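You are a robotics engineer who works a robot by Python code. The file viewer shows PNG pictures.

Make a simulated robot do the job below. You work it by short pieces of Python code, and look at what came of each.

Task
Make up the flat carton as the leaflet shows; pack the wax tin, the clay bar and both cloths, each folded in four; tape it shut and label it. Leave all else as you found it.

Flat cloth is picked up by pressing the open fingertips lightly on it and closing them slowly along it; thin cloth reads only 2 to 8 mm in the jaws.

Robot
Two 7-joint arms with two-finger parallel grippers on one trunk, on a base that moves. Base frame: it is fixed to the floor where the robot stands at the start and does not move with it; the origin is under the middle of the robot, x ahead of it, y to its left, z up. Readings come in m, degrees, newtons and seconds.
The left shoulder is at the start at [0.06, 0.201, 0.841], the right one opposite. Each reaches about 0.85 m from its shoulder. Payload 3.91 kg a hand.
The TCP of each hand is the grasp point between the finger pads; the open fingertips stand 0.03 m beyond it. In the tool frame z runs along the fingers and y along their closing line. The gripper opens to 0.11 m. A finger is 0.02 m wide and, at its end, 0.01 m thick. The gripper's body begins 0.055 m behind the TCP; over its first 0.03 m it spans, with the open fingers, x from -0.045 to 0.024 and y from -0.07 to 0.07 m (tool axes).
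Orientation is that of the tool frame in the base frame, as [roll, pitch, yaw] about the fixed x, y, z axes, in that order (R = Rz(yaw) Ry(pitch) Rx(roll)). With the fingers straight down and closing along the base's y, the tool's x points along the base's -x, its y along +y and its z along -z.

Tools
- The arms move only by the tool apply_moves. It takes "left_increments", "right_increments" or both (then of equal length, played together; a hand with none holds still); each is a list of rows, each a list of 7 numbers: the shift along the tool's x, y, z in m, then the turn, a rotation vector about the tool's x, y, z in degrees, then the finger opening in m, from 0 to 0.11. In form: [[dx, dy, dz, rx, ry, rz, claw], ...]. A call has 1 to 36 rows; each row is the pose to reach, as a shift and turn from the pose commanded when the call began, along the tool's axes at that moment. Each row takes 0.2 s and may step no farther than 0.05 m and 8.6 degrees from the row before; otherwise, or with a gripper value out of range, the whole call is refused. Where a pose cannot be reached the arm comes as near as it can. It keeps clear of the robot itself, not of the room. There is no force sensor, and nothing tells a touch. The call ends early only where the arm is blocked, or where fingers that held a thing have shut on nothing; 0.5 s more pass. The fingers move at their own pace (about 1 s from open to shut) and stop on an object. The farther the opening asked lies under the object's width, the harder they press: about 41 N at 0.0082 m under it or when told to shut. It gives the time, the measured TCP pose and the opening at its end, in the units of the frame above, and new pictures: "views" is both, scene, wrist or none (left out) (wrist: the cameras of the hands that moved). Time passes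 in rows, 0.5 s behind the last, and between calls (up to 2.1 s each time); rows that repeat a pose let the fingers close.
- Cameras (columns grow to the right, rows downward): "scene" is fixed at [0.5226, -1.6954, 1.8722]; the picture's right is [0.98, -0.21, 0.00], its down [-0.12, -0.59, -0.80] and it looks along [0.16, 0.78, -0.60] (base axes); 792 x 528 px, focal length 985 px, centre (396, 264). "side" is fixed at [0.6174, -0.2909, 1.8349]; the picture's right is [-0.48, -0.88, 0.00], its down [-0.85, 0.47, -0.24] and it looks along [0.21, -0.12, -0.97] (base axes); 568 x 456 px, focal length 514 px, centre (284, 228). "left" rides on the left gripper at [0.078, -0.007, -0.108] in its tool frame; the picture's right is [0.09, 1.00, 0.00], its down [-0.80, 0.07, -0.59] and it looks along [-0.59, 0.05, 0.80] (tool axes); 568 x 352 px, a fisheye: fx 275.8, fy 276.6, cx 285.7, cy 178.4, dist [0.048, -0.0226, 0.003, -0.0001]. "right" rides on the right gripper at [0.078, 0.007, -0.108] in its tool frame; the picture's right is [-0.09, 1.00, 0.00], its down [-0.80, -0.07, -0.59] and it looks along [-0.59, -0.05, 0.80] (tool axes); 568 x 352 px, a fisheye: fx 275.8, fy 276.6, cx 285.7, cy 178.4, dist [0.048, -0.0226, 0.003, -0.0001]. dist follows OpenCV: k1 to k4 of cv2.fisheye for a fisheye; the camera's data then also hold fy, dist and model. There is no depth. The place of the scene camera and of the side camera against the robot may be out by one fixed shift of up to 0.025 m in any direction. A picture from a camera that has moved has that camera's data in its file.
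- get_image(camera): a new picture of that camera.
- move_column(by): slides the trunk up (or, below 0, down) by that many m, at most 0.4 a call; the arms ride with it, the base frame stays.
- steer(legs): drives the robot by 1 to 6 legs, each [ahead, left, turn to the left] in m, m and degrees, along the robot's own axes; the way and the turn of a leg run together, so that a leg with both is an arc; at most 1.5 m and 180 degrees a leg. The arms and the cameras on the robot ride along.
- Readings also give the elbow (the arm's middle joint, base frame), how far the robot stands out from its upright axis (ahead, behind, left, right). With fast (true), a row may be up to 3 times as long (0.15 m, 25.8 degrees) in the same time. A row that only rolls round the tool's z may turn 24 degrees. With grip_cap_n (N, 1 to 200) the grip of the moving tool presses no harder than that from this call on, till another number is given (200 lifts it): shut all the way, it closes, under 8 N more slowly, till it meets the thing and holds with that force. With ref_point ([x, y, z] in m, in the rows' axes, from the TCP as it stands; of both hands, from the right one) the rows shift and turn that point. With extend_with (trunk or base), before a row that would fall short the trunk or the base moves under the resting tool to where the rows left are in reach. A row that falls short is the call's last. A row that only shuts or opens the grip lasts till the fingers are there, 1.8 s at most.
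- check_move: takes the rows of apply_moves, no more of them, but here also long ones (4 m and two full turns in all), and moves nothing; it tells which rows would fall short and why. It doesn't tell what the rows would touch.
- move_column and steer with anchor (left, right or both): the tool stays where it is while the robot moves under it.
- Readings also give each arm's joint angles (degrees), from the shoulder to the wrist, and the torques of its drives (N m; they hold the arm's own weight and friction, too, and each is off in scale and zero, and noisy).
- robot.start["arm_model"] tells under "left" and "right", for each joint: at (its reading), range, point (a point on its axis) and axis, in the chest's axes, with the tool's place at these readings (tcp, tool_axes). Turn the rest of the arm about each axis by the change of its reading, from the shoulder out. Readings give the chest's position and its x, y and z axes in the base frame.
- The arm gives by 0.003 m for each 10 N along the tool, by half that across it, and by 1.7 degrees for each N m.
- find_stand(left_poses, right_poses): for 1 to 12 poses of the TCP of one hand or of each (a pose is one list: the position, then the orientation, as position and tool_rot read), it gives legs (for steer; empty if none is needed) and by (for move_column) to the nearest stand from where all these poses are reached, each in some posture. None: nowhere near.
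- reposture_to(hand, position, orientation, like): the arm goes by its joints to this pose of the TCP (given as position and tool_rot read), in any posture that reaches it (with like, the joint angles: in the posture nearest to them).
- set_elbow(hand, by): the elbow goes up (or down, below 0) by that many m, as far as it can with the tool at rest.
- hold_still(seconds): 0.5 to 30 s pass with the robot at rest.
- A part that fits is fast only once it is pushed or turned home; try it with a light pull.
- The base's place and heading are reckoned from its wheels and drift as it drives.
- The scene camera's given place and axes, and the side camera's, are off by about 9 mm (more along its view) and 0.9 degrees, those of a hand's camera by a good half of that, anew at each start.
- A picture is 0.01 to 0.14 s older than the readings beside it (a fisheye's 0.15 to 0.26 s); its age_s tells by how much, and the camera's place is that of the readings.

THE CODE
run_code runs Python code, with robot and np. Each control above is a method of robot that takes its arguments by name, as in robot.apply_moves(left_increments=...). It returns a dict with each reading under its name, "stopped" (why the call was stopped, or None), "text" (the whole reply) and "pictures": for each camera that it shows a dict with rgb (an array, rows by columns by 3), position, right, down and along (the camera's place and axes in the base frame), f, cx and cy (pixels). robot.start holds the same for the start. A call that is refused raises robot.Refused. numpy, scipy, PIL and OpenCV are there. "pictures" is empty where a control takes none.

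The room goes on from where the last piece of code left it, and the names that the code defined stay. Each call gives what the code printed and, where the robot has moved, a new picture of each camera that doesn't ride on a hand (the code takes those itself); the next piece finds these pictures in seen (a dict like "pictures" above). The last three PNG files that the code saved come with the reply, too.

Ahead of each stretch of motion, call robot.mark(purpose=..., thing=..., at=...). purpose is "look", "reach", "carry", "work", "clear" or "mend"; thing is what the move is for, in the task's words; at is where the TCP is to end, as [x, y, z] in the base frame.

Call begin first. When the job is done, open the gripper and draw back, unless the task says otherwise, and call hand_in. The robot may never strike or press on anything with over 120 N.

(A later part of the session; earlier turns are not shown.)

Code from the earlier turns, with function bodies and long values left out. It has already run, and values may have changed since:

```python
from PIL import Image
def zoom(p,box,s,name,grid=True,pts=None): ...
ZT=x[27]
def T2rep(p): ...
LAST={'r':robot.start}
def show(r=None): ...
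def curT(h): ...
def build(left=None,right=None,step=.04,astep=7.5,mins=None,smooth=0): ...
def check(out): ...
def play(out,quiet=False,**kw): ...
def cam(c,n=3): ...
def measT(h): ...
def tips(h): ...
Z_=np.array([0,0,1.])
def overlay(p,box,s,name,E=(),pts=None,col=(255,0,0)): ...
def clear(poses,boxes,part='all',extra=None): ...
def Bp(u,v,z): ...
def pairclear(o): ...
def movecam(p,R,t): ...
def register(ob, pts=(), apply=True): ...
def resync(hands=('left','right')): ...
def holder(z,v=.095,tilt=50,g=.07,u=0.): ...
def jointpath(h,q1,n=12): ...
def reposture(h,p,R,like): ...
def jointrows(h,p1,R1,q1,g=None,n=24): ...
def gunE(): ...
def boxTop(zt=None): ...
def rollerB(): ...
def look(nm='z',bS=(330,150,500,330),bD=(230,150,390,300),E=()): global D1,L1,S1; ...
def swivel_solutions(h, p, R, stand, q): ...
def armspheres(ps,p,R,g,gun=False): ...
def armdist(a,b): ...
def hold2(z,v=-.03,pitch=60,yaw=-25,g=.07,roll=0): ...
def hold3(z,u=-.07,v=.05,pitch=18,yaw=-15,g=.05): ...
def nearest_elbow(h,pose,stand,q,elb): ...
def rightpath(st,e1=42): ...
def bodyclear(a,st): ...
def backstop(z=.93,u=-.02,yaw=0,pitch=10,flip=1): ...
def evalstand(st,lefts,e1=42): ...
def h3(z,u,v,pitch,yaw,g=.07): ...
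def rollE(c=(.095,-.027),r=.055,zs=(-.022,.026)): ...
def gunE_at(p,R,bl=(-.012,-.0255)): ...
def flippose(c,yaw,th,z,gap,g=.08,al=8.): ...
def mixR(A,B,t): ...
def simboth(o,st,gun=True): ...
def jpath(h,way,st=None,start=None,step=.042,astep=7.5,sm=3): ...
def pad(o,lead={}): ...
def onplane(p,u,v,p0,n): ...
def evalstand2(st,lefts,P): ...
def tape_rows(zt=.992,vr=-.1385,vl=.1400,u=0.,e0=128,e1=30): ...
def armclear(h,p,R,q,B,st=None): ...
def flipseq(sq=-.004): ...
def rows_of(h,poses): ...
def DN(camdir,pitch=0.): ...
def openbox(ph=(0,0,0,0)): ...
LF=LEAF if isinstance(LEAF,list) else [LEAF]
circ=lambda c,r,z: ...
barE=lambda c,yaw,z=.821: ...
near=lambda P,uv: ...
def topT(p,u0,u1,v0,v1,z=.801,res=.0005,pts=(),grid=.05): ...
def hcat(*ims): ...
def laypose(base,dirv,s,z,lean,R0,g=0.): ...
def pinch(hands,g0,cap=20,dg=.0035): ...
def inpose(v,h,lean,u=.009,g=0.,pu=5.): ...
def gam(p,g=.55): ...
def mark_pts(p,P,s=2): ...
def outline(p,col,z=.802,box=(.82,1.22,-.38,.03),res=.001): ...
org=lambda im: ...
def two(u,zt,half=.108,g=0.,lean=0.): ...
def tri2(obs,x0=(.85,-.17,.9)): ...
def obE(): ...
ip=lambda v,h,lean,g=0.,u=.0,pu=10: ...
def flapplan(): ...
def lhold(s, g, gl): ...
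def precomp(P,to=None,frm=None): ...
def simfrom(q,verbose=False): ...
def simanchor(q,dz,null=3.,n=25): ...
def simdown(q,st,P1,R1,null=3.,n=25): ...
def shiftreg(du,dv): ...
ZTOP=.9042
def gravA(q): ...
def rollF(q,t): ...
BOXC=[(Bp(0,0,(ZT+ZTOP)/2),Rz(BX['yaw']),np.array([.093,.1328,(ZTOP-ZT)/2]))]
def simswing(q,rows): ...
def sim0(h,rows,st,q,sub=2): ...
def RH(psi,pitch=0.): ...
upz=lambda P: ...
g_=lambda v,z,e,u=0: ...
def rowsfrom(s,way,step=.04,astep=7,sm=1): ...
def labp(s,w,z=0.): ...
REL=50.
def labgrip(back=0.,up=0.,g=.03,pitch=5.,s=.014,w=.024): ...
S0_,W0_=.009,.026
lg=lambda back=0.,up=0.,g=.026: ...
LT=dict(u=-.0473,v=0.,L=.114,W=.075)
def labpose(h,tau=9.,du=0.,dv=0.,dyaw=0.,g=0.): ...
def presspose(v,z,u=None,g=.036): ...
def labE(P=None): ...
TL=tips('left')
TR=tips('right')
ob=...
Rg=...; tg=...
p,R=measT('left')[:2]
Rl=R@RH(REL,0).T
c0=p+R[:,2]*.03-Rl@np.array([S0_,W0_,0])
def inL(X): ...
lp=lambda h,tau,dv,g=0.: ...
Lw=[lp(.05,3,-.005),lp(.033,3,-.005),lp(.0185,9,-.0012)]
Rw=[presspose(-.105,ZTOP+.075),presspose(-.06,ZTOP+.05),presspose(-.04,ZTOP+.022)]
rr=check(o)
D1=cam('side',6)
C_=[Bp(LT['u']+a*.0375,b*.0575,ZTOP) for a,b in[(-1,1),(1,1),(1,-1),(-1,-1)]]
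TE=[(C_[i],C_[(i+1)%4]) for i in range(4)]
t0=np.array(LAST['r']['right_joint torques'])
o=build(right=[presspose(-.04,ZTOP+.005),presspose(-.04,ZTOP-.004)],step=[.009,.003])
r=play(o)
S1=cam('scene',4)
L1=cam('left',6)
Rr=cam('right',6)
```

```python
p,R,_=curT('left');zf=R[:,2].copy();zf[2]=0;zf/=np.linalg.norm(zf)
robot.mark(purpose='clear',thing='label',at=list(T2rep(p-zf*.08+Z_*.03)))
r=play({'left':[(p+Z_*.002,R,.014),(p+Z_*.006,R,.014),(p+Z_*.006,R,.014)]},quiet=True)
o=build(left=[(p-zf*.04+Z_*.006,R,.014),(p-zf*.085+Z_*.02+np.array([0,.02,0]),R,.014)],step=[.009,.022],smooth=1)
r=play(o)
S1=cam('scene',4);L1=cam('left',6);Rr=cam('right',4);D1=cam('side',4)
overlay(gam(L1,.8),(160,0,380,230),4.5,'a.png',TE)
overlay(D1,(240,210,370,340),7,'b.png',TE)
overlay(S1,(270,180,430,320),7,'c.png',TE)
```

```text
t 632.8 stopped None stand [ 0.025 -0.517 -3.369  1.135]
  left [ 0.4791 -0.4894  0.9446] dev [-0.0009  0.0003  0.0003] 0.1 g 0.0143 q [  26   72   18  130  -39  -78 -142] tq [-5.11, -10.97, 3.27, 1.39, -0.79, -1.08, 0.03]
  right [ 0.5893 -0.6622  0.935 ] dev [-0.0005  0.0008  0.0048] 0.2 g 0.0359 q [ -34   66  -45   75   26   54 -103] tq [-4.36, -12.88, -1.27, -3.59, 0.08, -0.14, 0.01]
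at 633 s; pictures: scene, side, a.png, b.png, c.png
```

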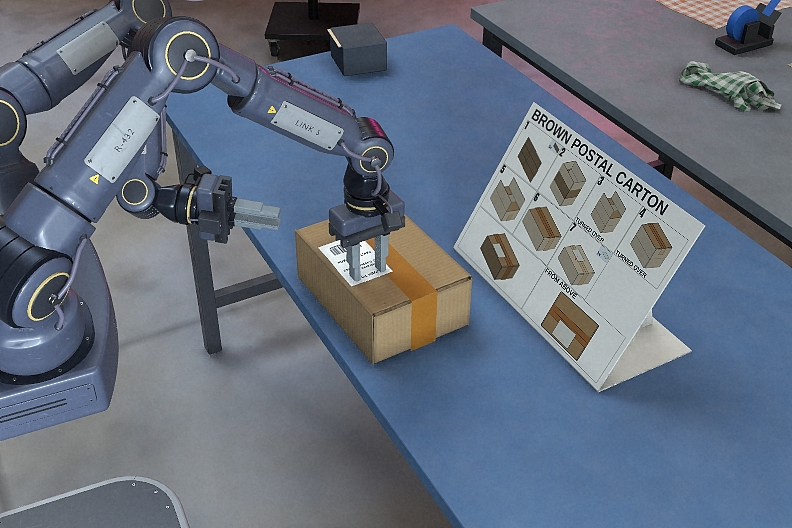

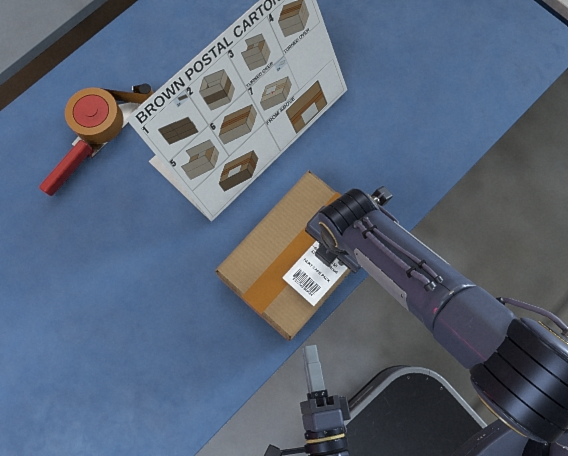

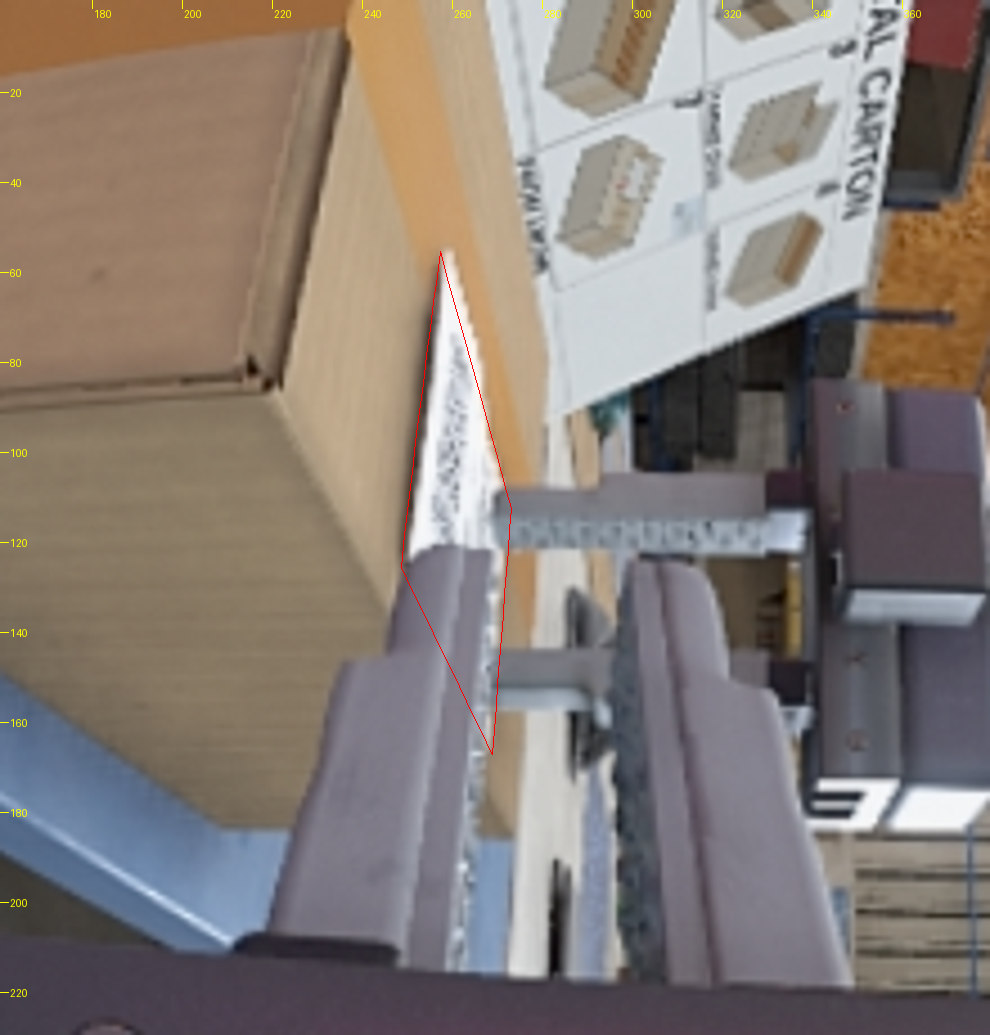

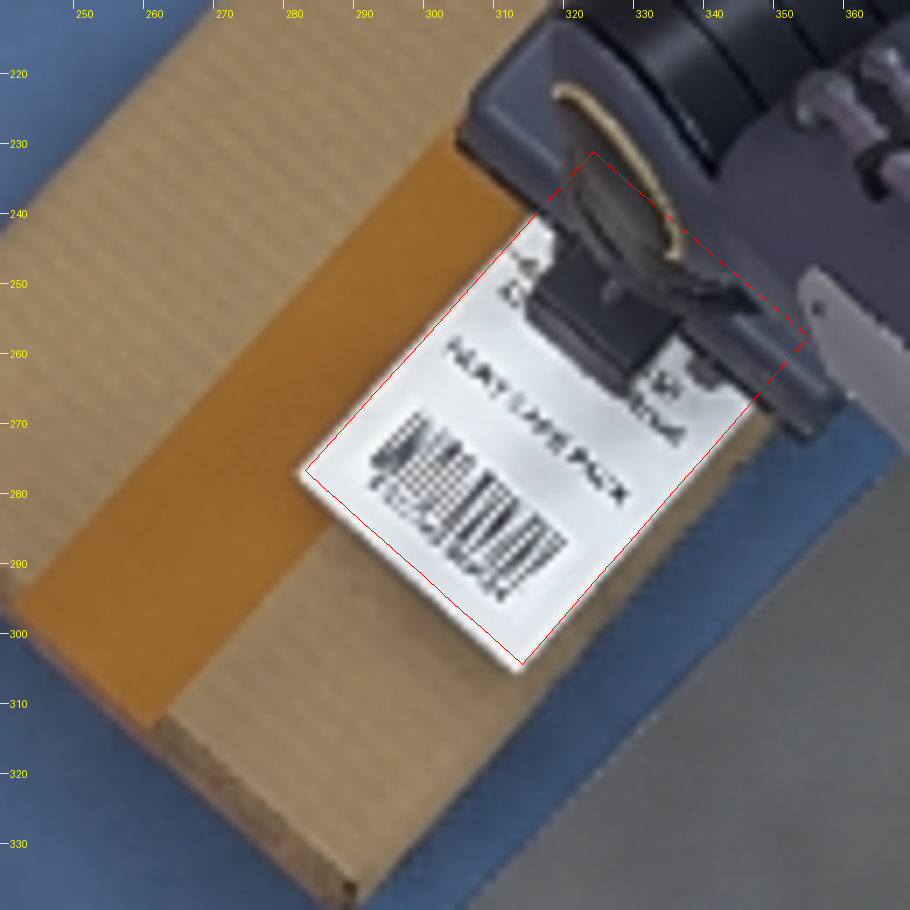

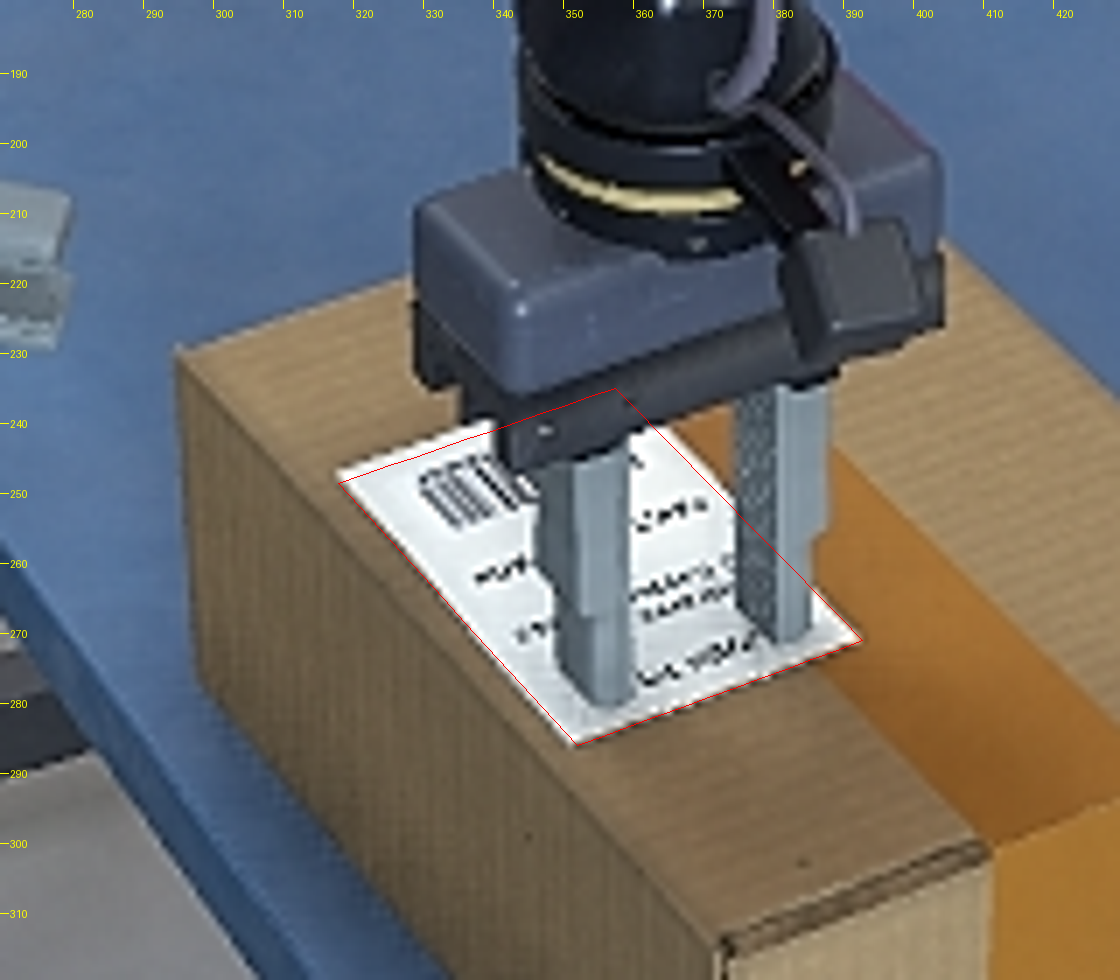

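```python
robot.mark(purpose='work',thing='label (press it on)',at=list(T2rep(presspose(.045,ZTOP)[0])))
rows=[];v0=-.04
for v in(-.018,.003,.024,.045):
    rows+=[presspose(v0,ZTOP+.006),presspose((v0+v)/2,ZTOP+.010),presspose(v,ZTOP+.007),presspose(v,ZTOP+.001),presspose(v,ZTOP-.004),presspose(v,ZTOP-.004),presspose(v,ZTOP-.004)];v0=v
o={'right':rows};print(pairclear(o).min());rr=check(o);assert 'every row' in rr['text']
r=play(o);print('tips z',tips('right')[:,2].min(),np.array(r['right_joint torques'])-t0)
S1=cam('scene',4);L1=cam('left',6);Rr=cam('right',4)
overlay(gam(L1,.8),(200,20,340,200),6,'a.png',[])
overlay(gam(Rr,.8),(100,0,470,240),3,'b.png',TE)
overlay(S1,(270,180,430,320),7,'c.png',TE)
```

```text
0.052
28 rows: every row is in reach
t 638.5 stopped None stand [ 0.025 -0.517 -3.369  1.136]
  left [ 0.4795 -0.4894  0.9441] dev [-0.0005  0.0002 -0.0002] 0.1 g 0.0143 q [  26   72   18  130  -39  -78 -142] tq [-4.92, -11.33, 3.3, 1.47, -0.84, -0.87, 0.13]
  right [ 0.5846 -0.5768  0.935 ] dev [-0.0004  0.0013  0.0048] 0.2 g 0.0359 q [-42  71 -44  71  27  56 -94] tq [-4.72, -14.0, -1.05, -3.7, 0.13, -0.26, 0.02]
tips z 0.9049356015736522 [ 1.27  2.76  1.38  2.04  0.23 -0.35  0.  ]
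at 639 s; pictures: scene, side, a.png, b.png, c.png
```

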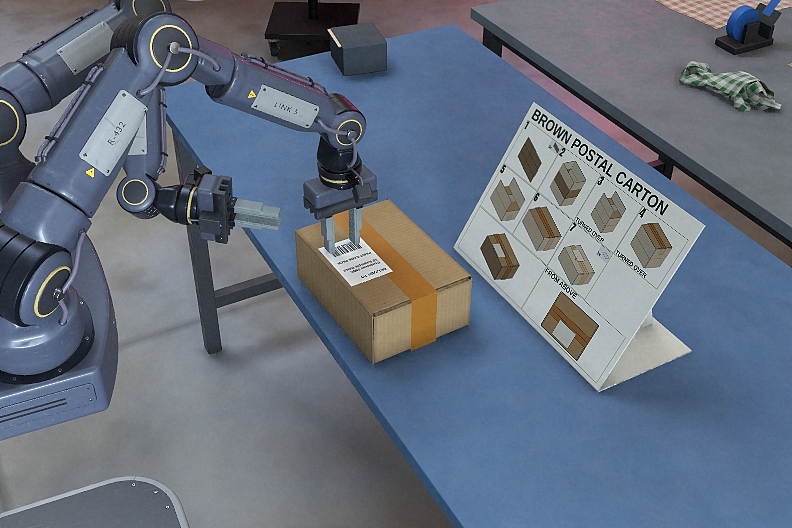

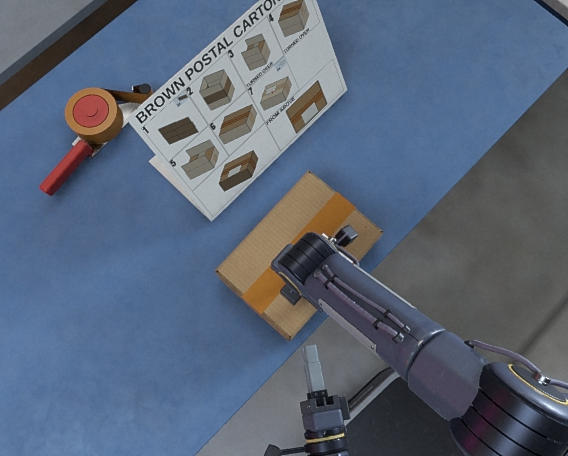

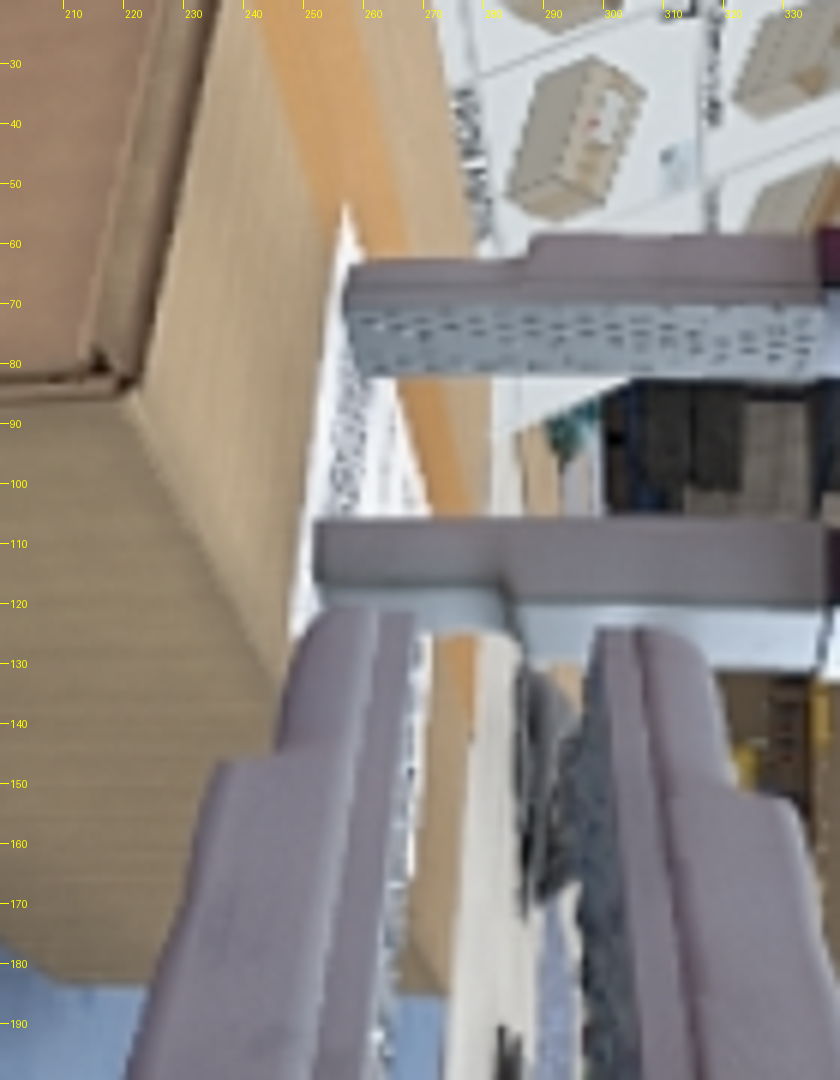

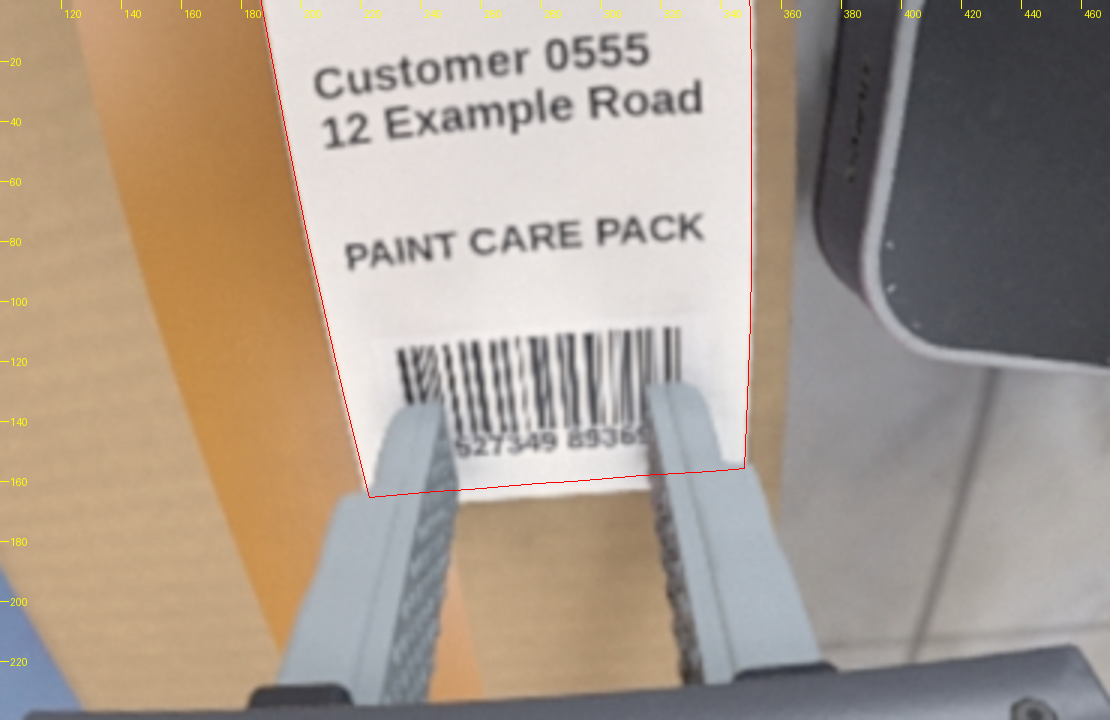

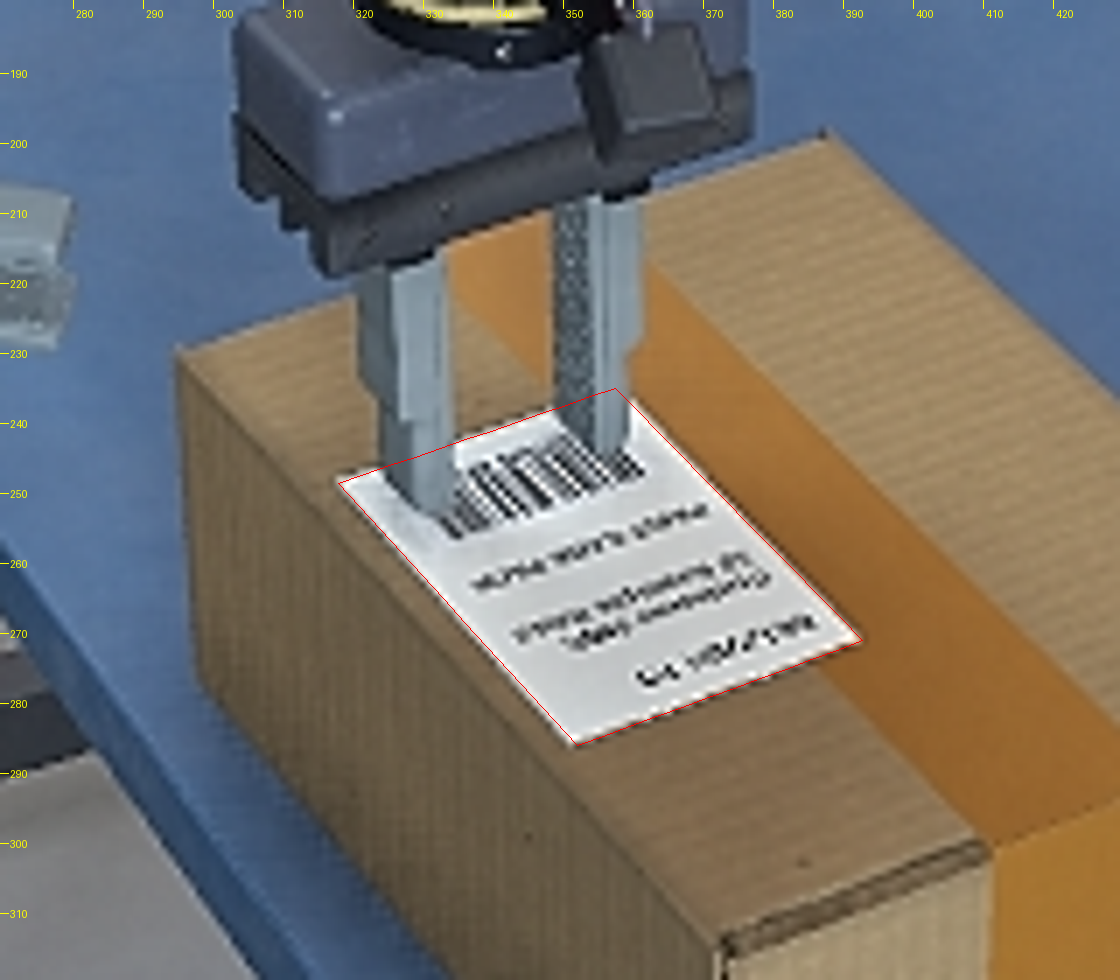

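```python
L1p=L1;Rp=presspose(0,0)[1]
PE=np.array([.47,-.80,1.08])
robot.mark(purpose='clear',thing='carton',at=list(T2rep(PE)))
o=build(right=[presspose(.045,ZTOP+.02),(Bp(-.06,.0,ZTOP+.11),Rp,.06),(PE,Rp,.1)],step=[.012,.035,.04],smooth=2)
print(pairclear(o).min());rr=check(o);assert 'every row' in rr['text']
r=play(o)
S1=cam('scene',8);L1=cam('left',8);D1=cam('side',8)
zoom(gam(L1,.8),(200,20,340,200),6,'a.png')
overlay(D1,(200,160,400,350),5,'b.png',TE)
zoom(S1,(280,185,490,375),5,'c.png',grid=False)
```

```text
0.06
11 rows: every row is in reach
t 641.2 stopped None stand [ 0.025 -0.517 -3.369  1.135]
  left [ 0.4797 -0.49    0.9442] dev [-0.0003 -0.0004 -0.0001] 0.1 g 0.0143 q [  26   72   18  130  -39  -78 -142] tq [-4.67, -11.27, 3.22, 1.32, -0.78, -0.92, 0.1]
  right [ 0.4688 -0.7995  1.0807] dev [-0.0012  0.0005  0.0007] 0.5 g 0.0996 q [ -44   34  -62   98   12   60 -115] tq [-3.35, -7.55, -1.41, -6.37, -0.13, 0.13, 0.03]
at 641 s; pictures: scene, side, a.png, b.png, c.png
```

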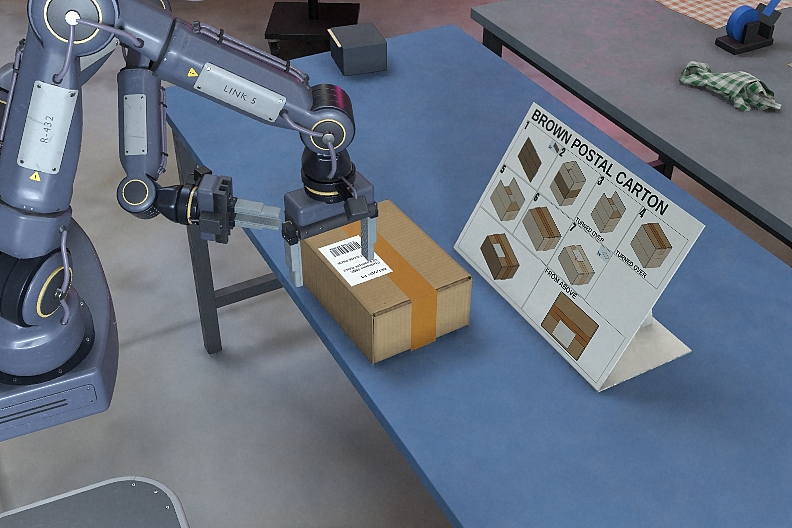

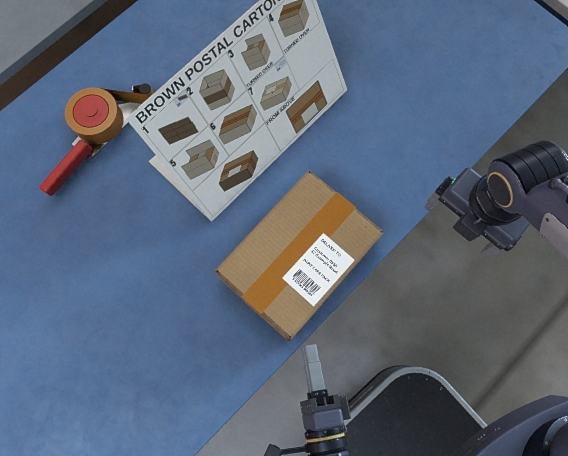

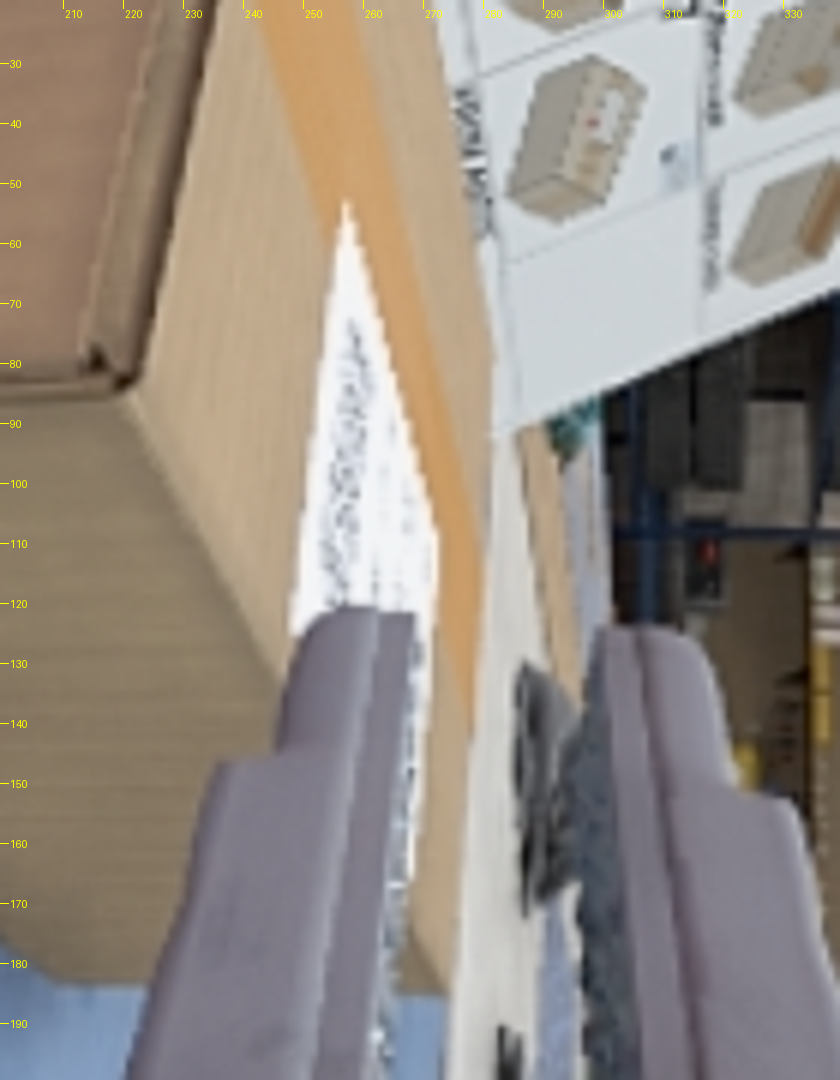

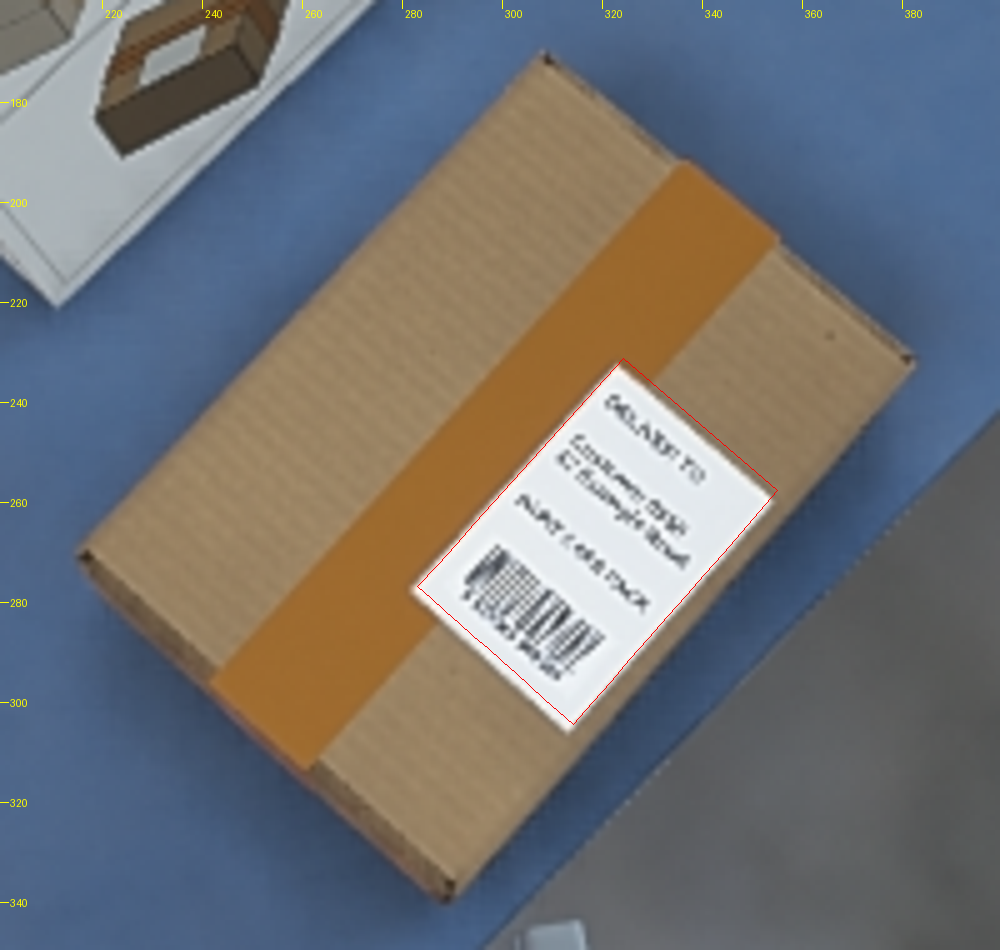

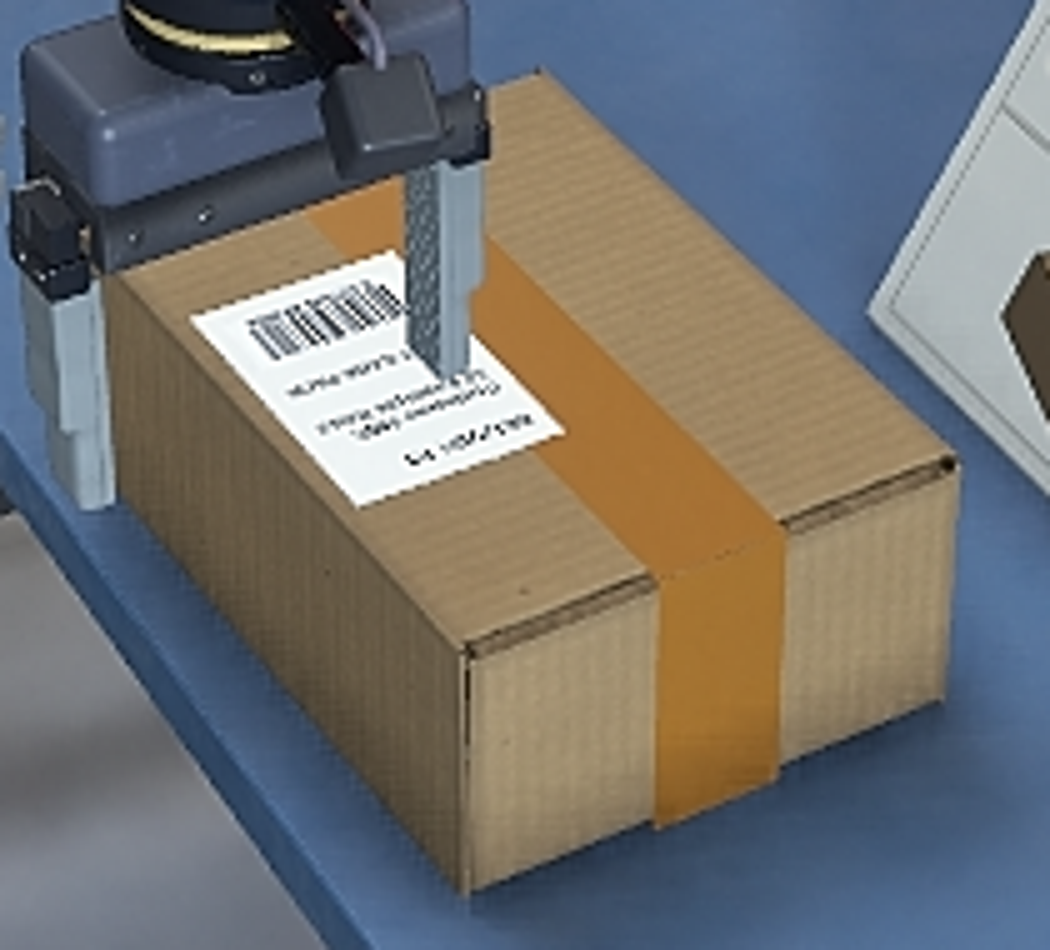

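```python
p,R,_=curT('left');PE=np.array([.49,-.33,1.06])
robot.mark(purpose='clear',thing='carton',at=list(T2rep(PE)))
o=build(left=[(PE,RH(-22,8),.1)],step=.035,smooth=1);rr=check(o);assert 'every row' in rr['text']
r=play(o,grip_cap_n=200)
S1=cam('scene',6);D1=cam('side',6)
st_=robot.start['pictures'];print(list(st_))
Image.fromarray(np.hstack([st_['scene']['rgb'],S1['rgb'].astype(np.uint8)])).save('a.png')
Image.fromarray(np.hstack([st_['side']['rgb'],D1['rgb'].astype(np.uint8)])).resize((1590,638),Image.BICUBIC).save('b.png')
print(r['left_grip_width'],r['right_grip_width'])
```

```text
6 rows: every row is in reach
t 642.8 stopped None stand [ 0.025 -0.517 -3.369  1.135]
  left [ 0.4886 -0.3302  1.0599] dev [-0.0014 -0.0002 -0.0001] 0.1 g 0.1004 q [  45   32   22  142  -40  -62 -113] tq [-3.72, -9.54, 2.41, -1.28, -0.38, -1.33, 0.05]
  right [ 0.4692 -0.799   1.0808] dev [-0.0008  0.001   0.0008] 0.3 g 0.0996 q [ -44   34  -62   98   12   60 -115] tq [-3.24, -7.56, -1.09, -6.45, 0.0, 0.03, 0.01]
['scene', 'right', 'left', 'side']
0.1004 0.0996
at 643 s; pictures: scene, side, a.png, b.png
```

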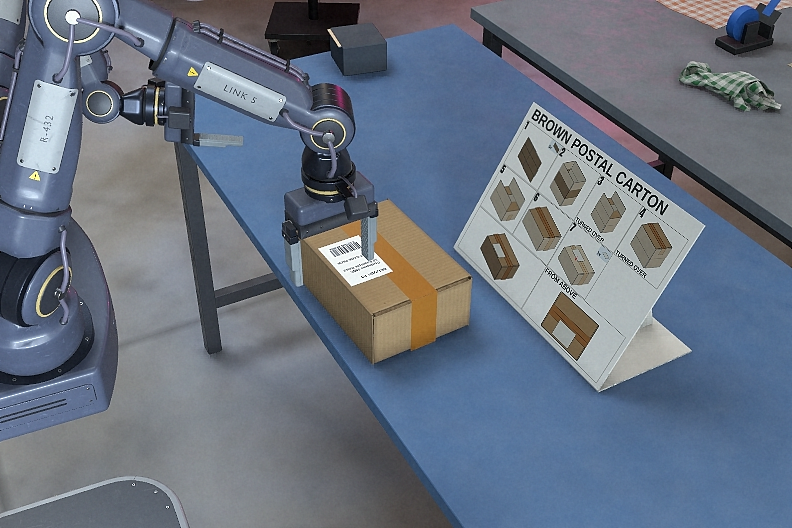

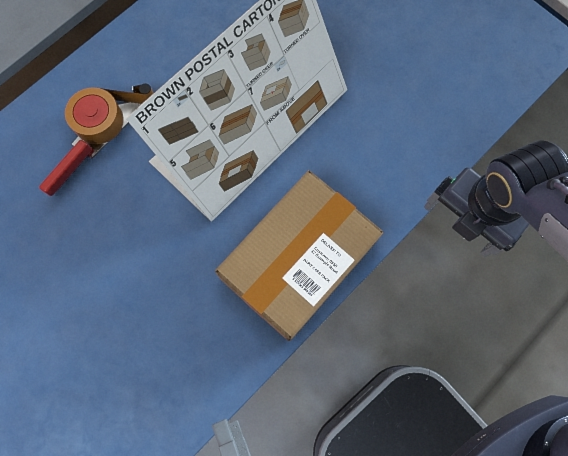

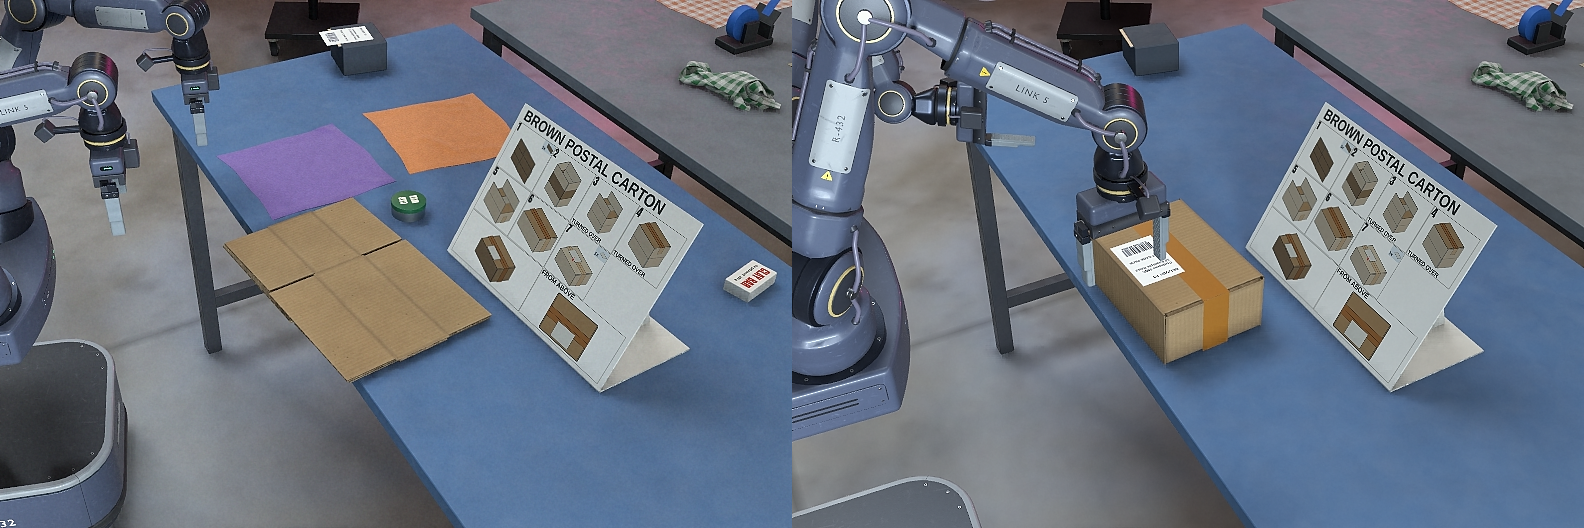

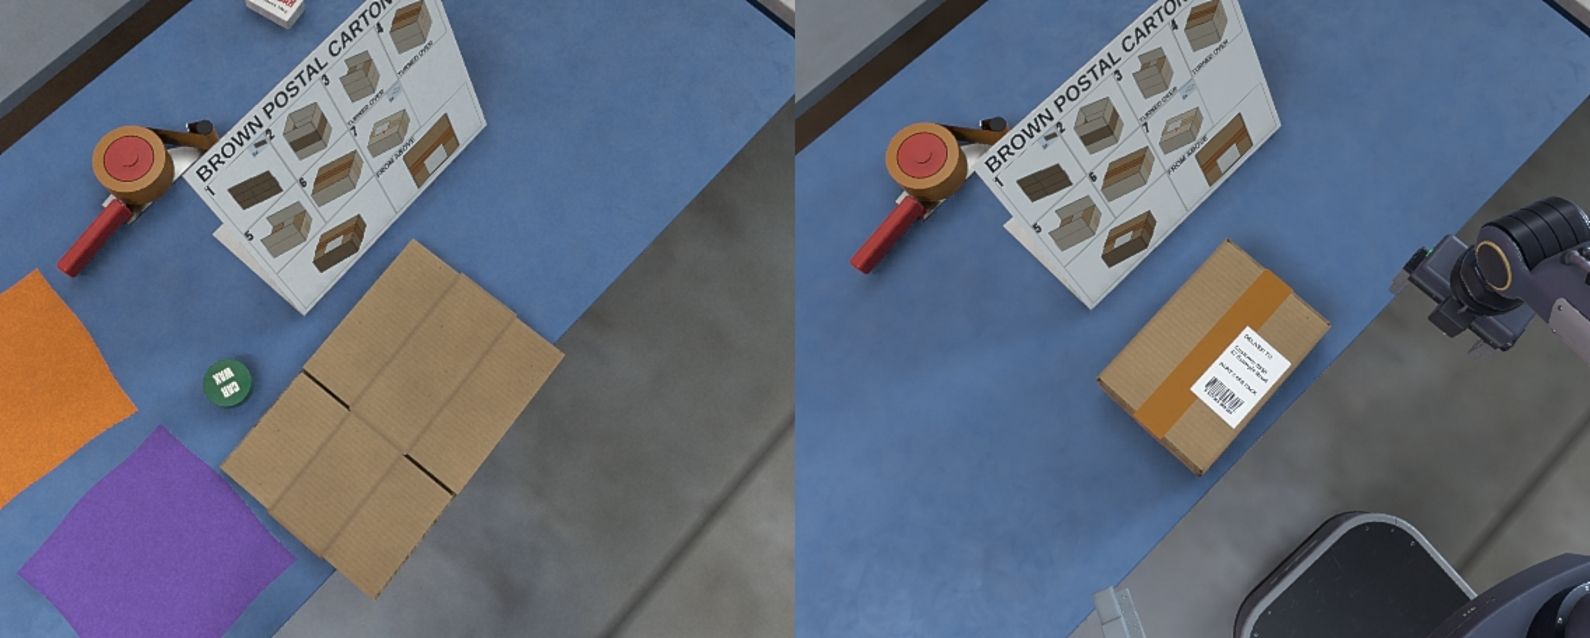

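Request:
hand_in()

```text
Handed in.
```

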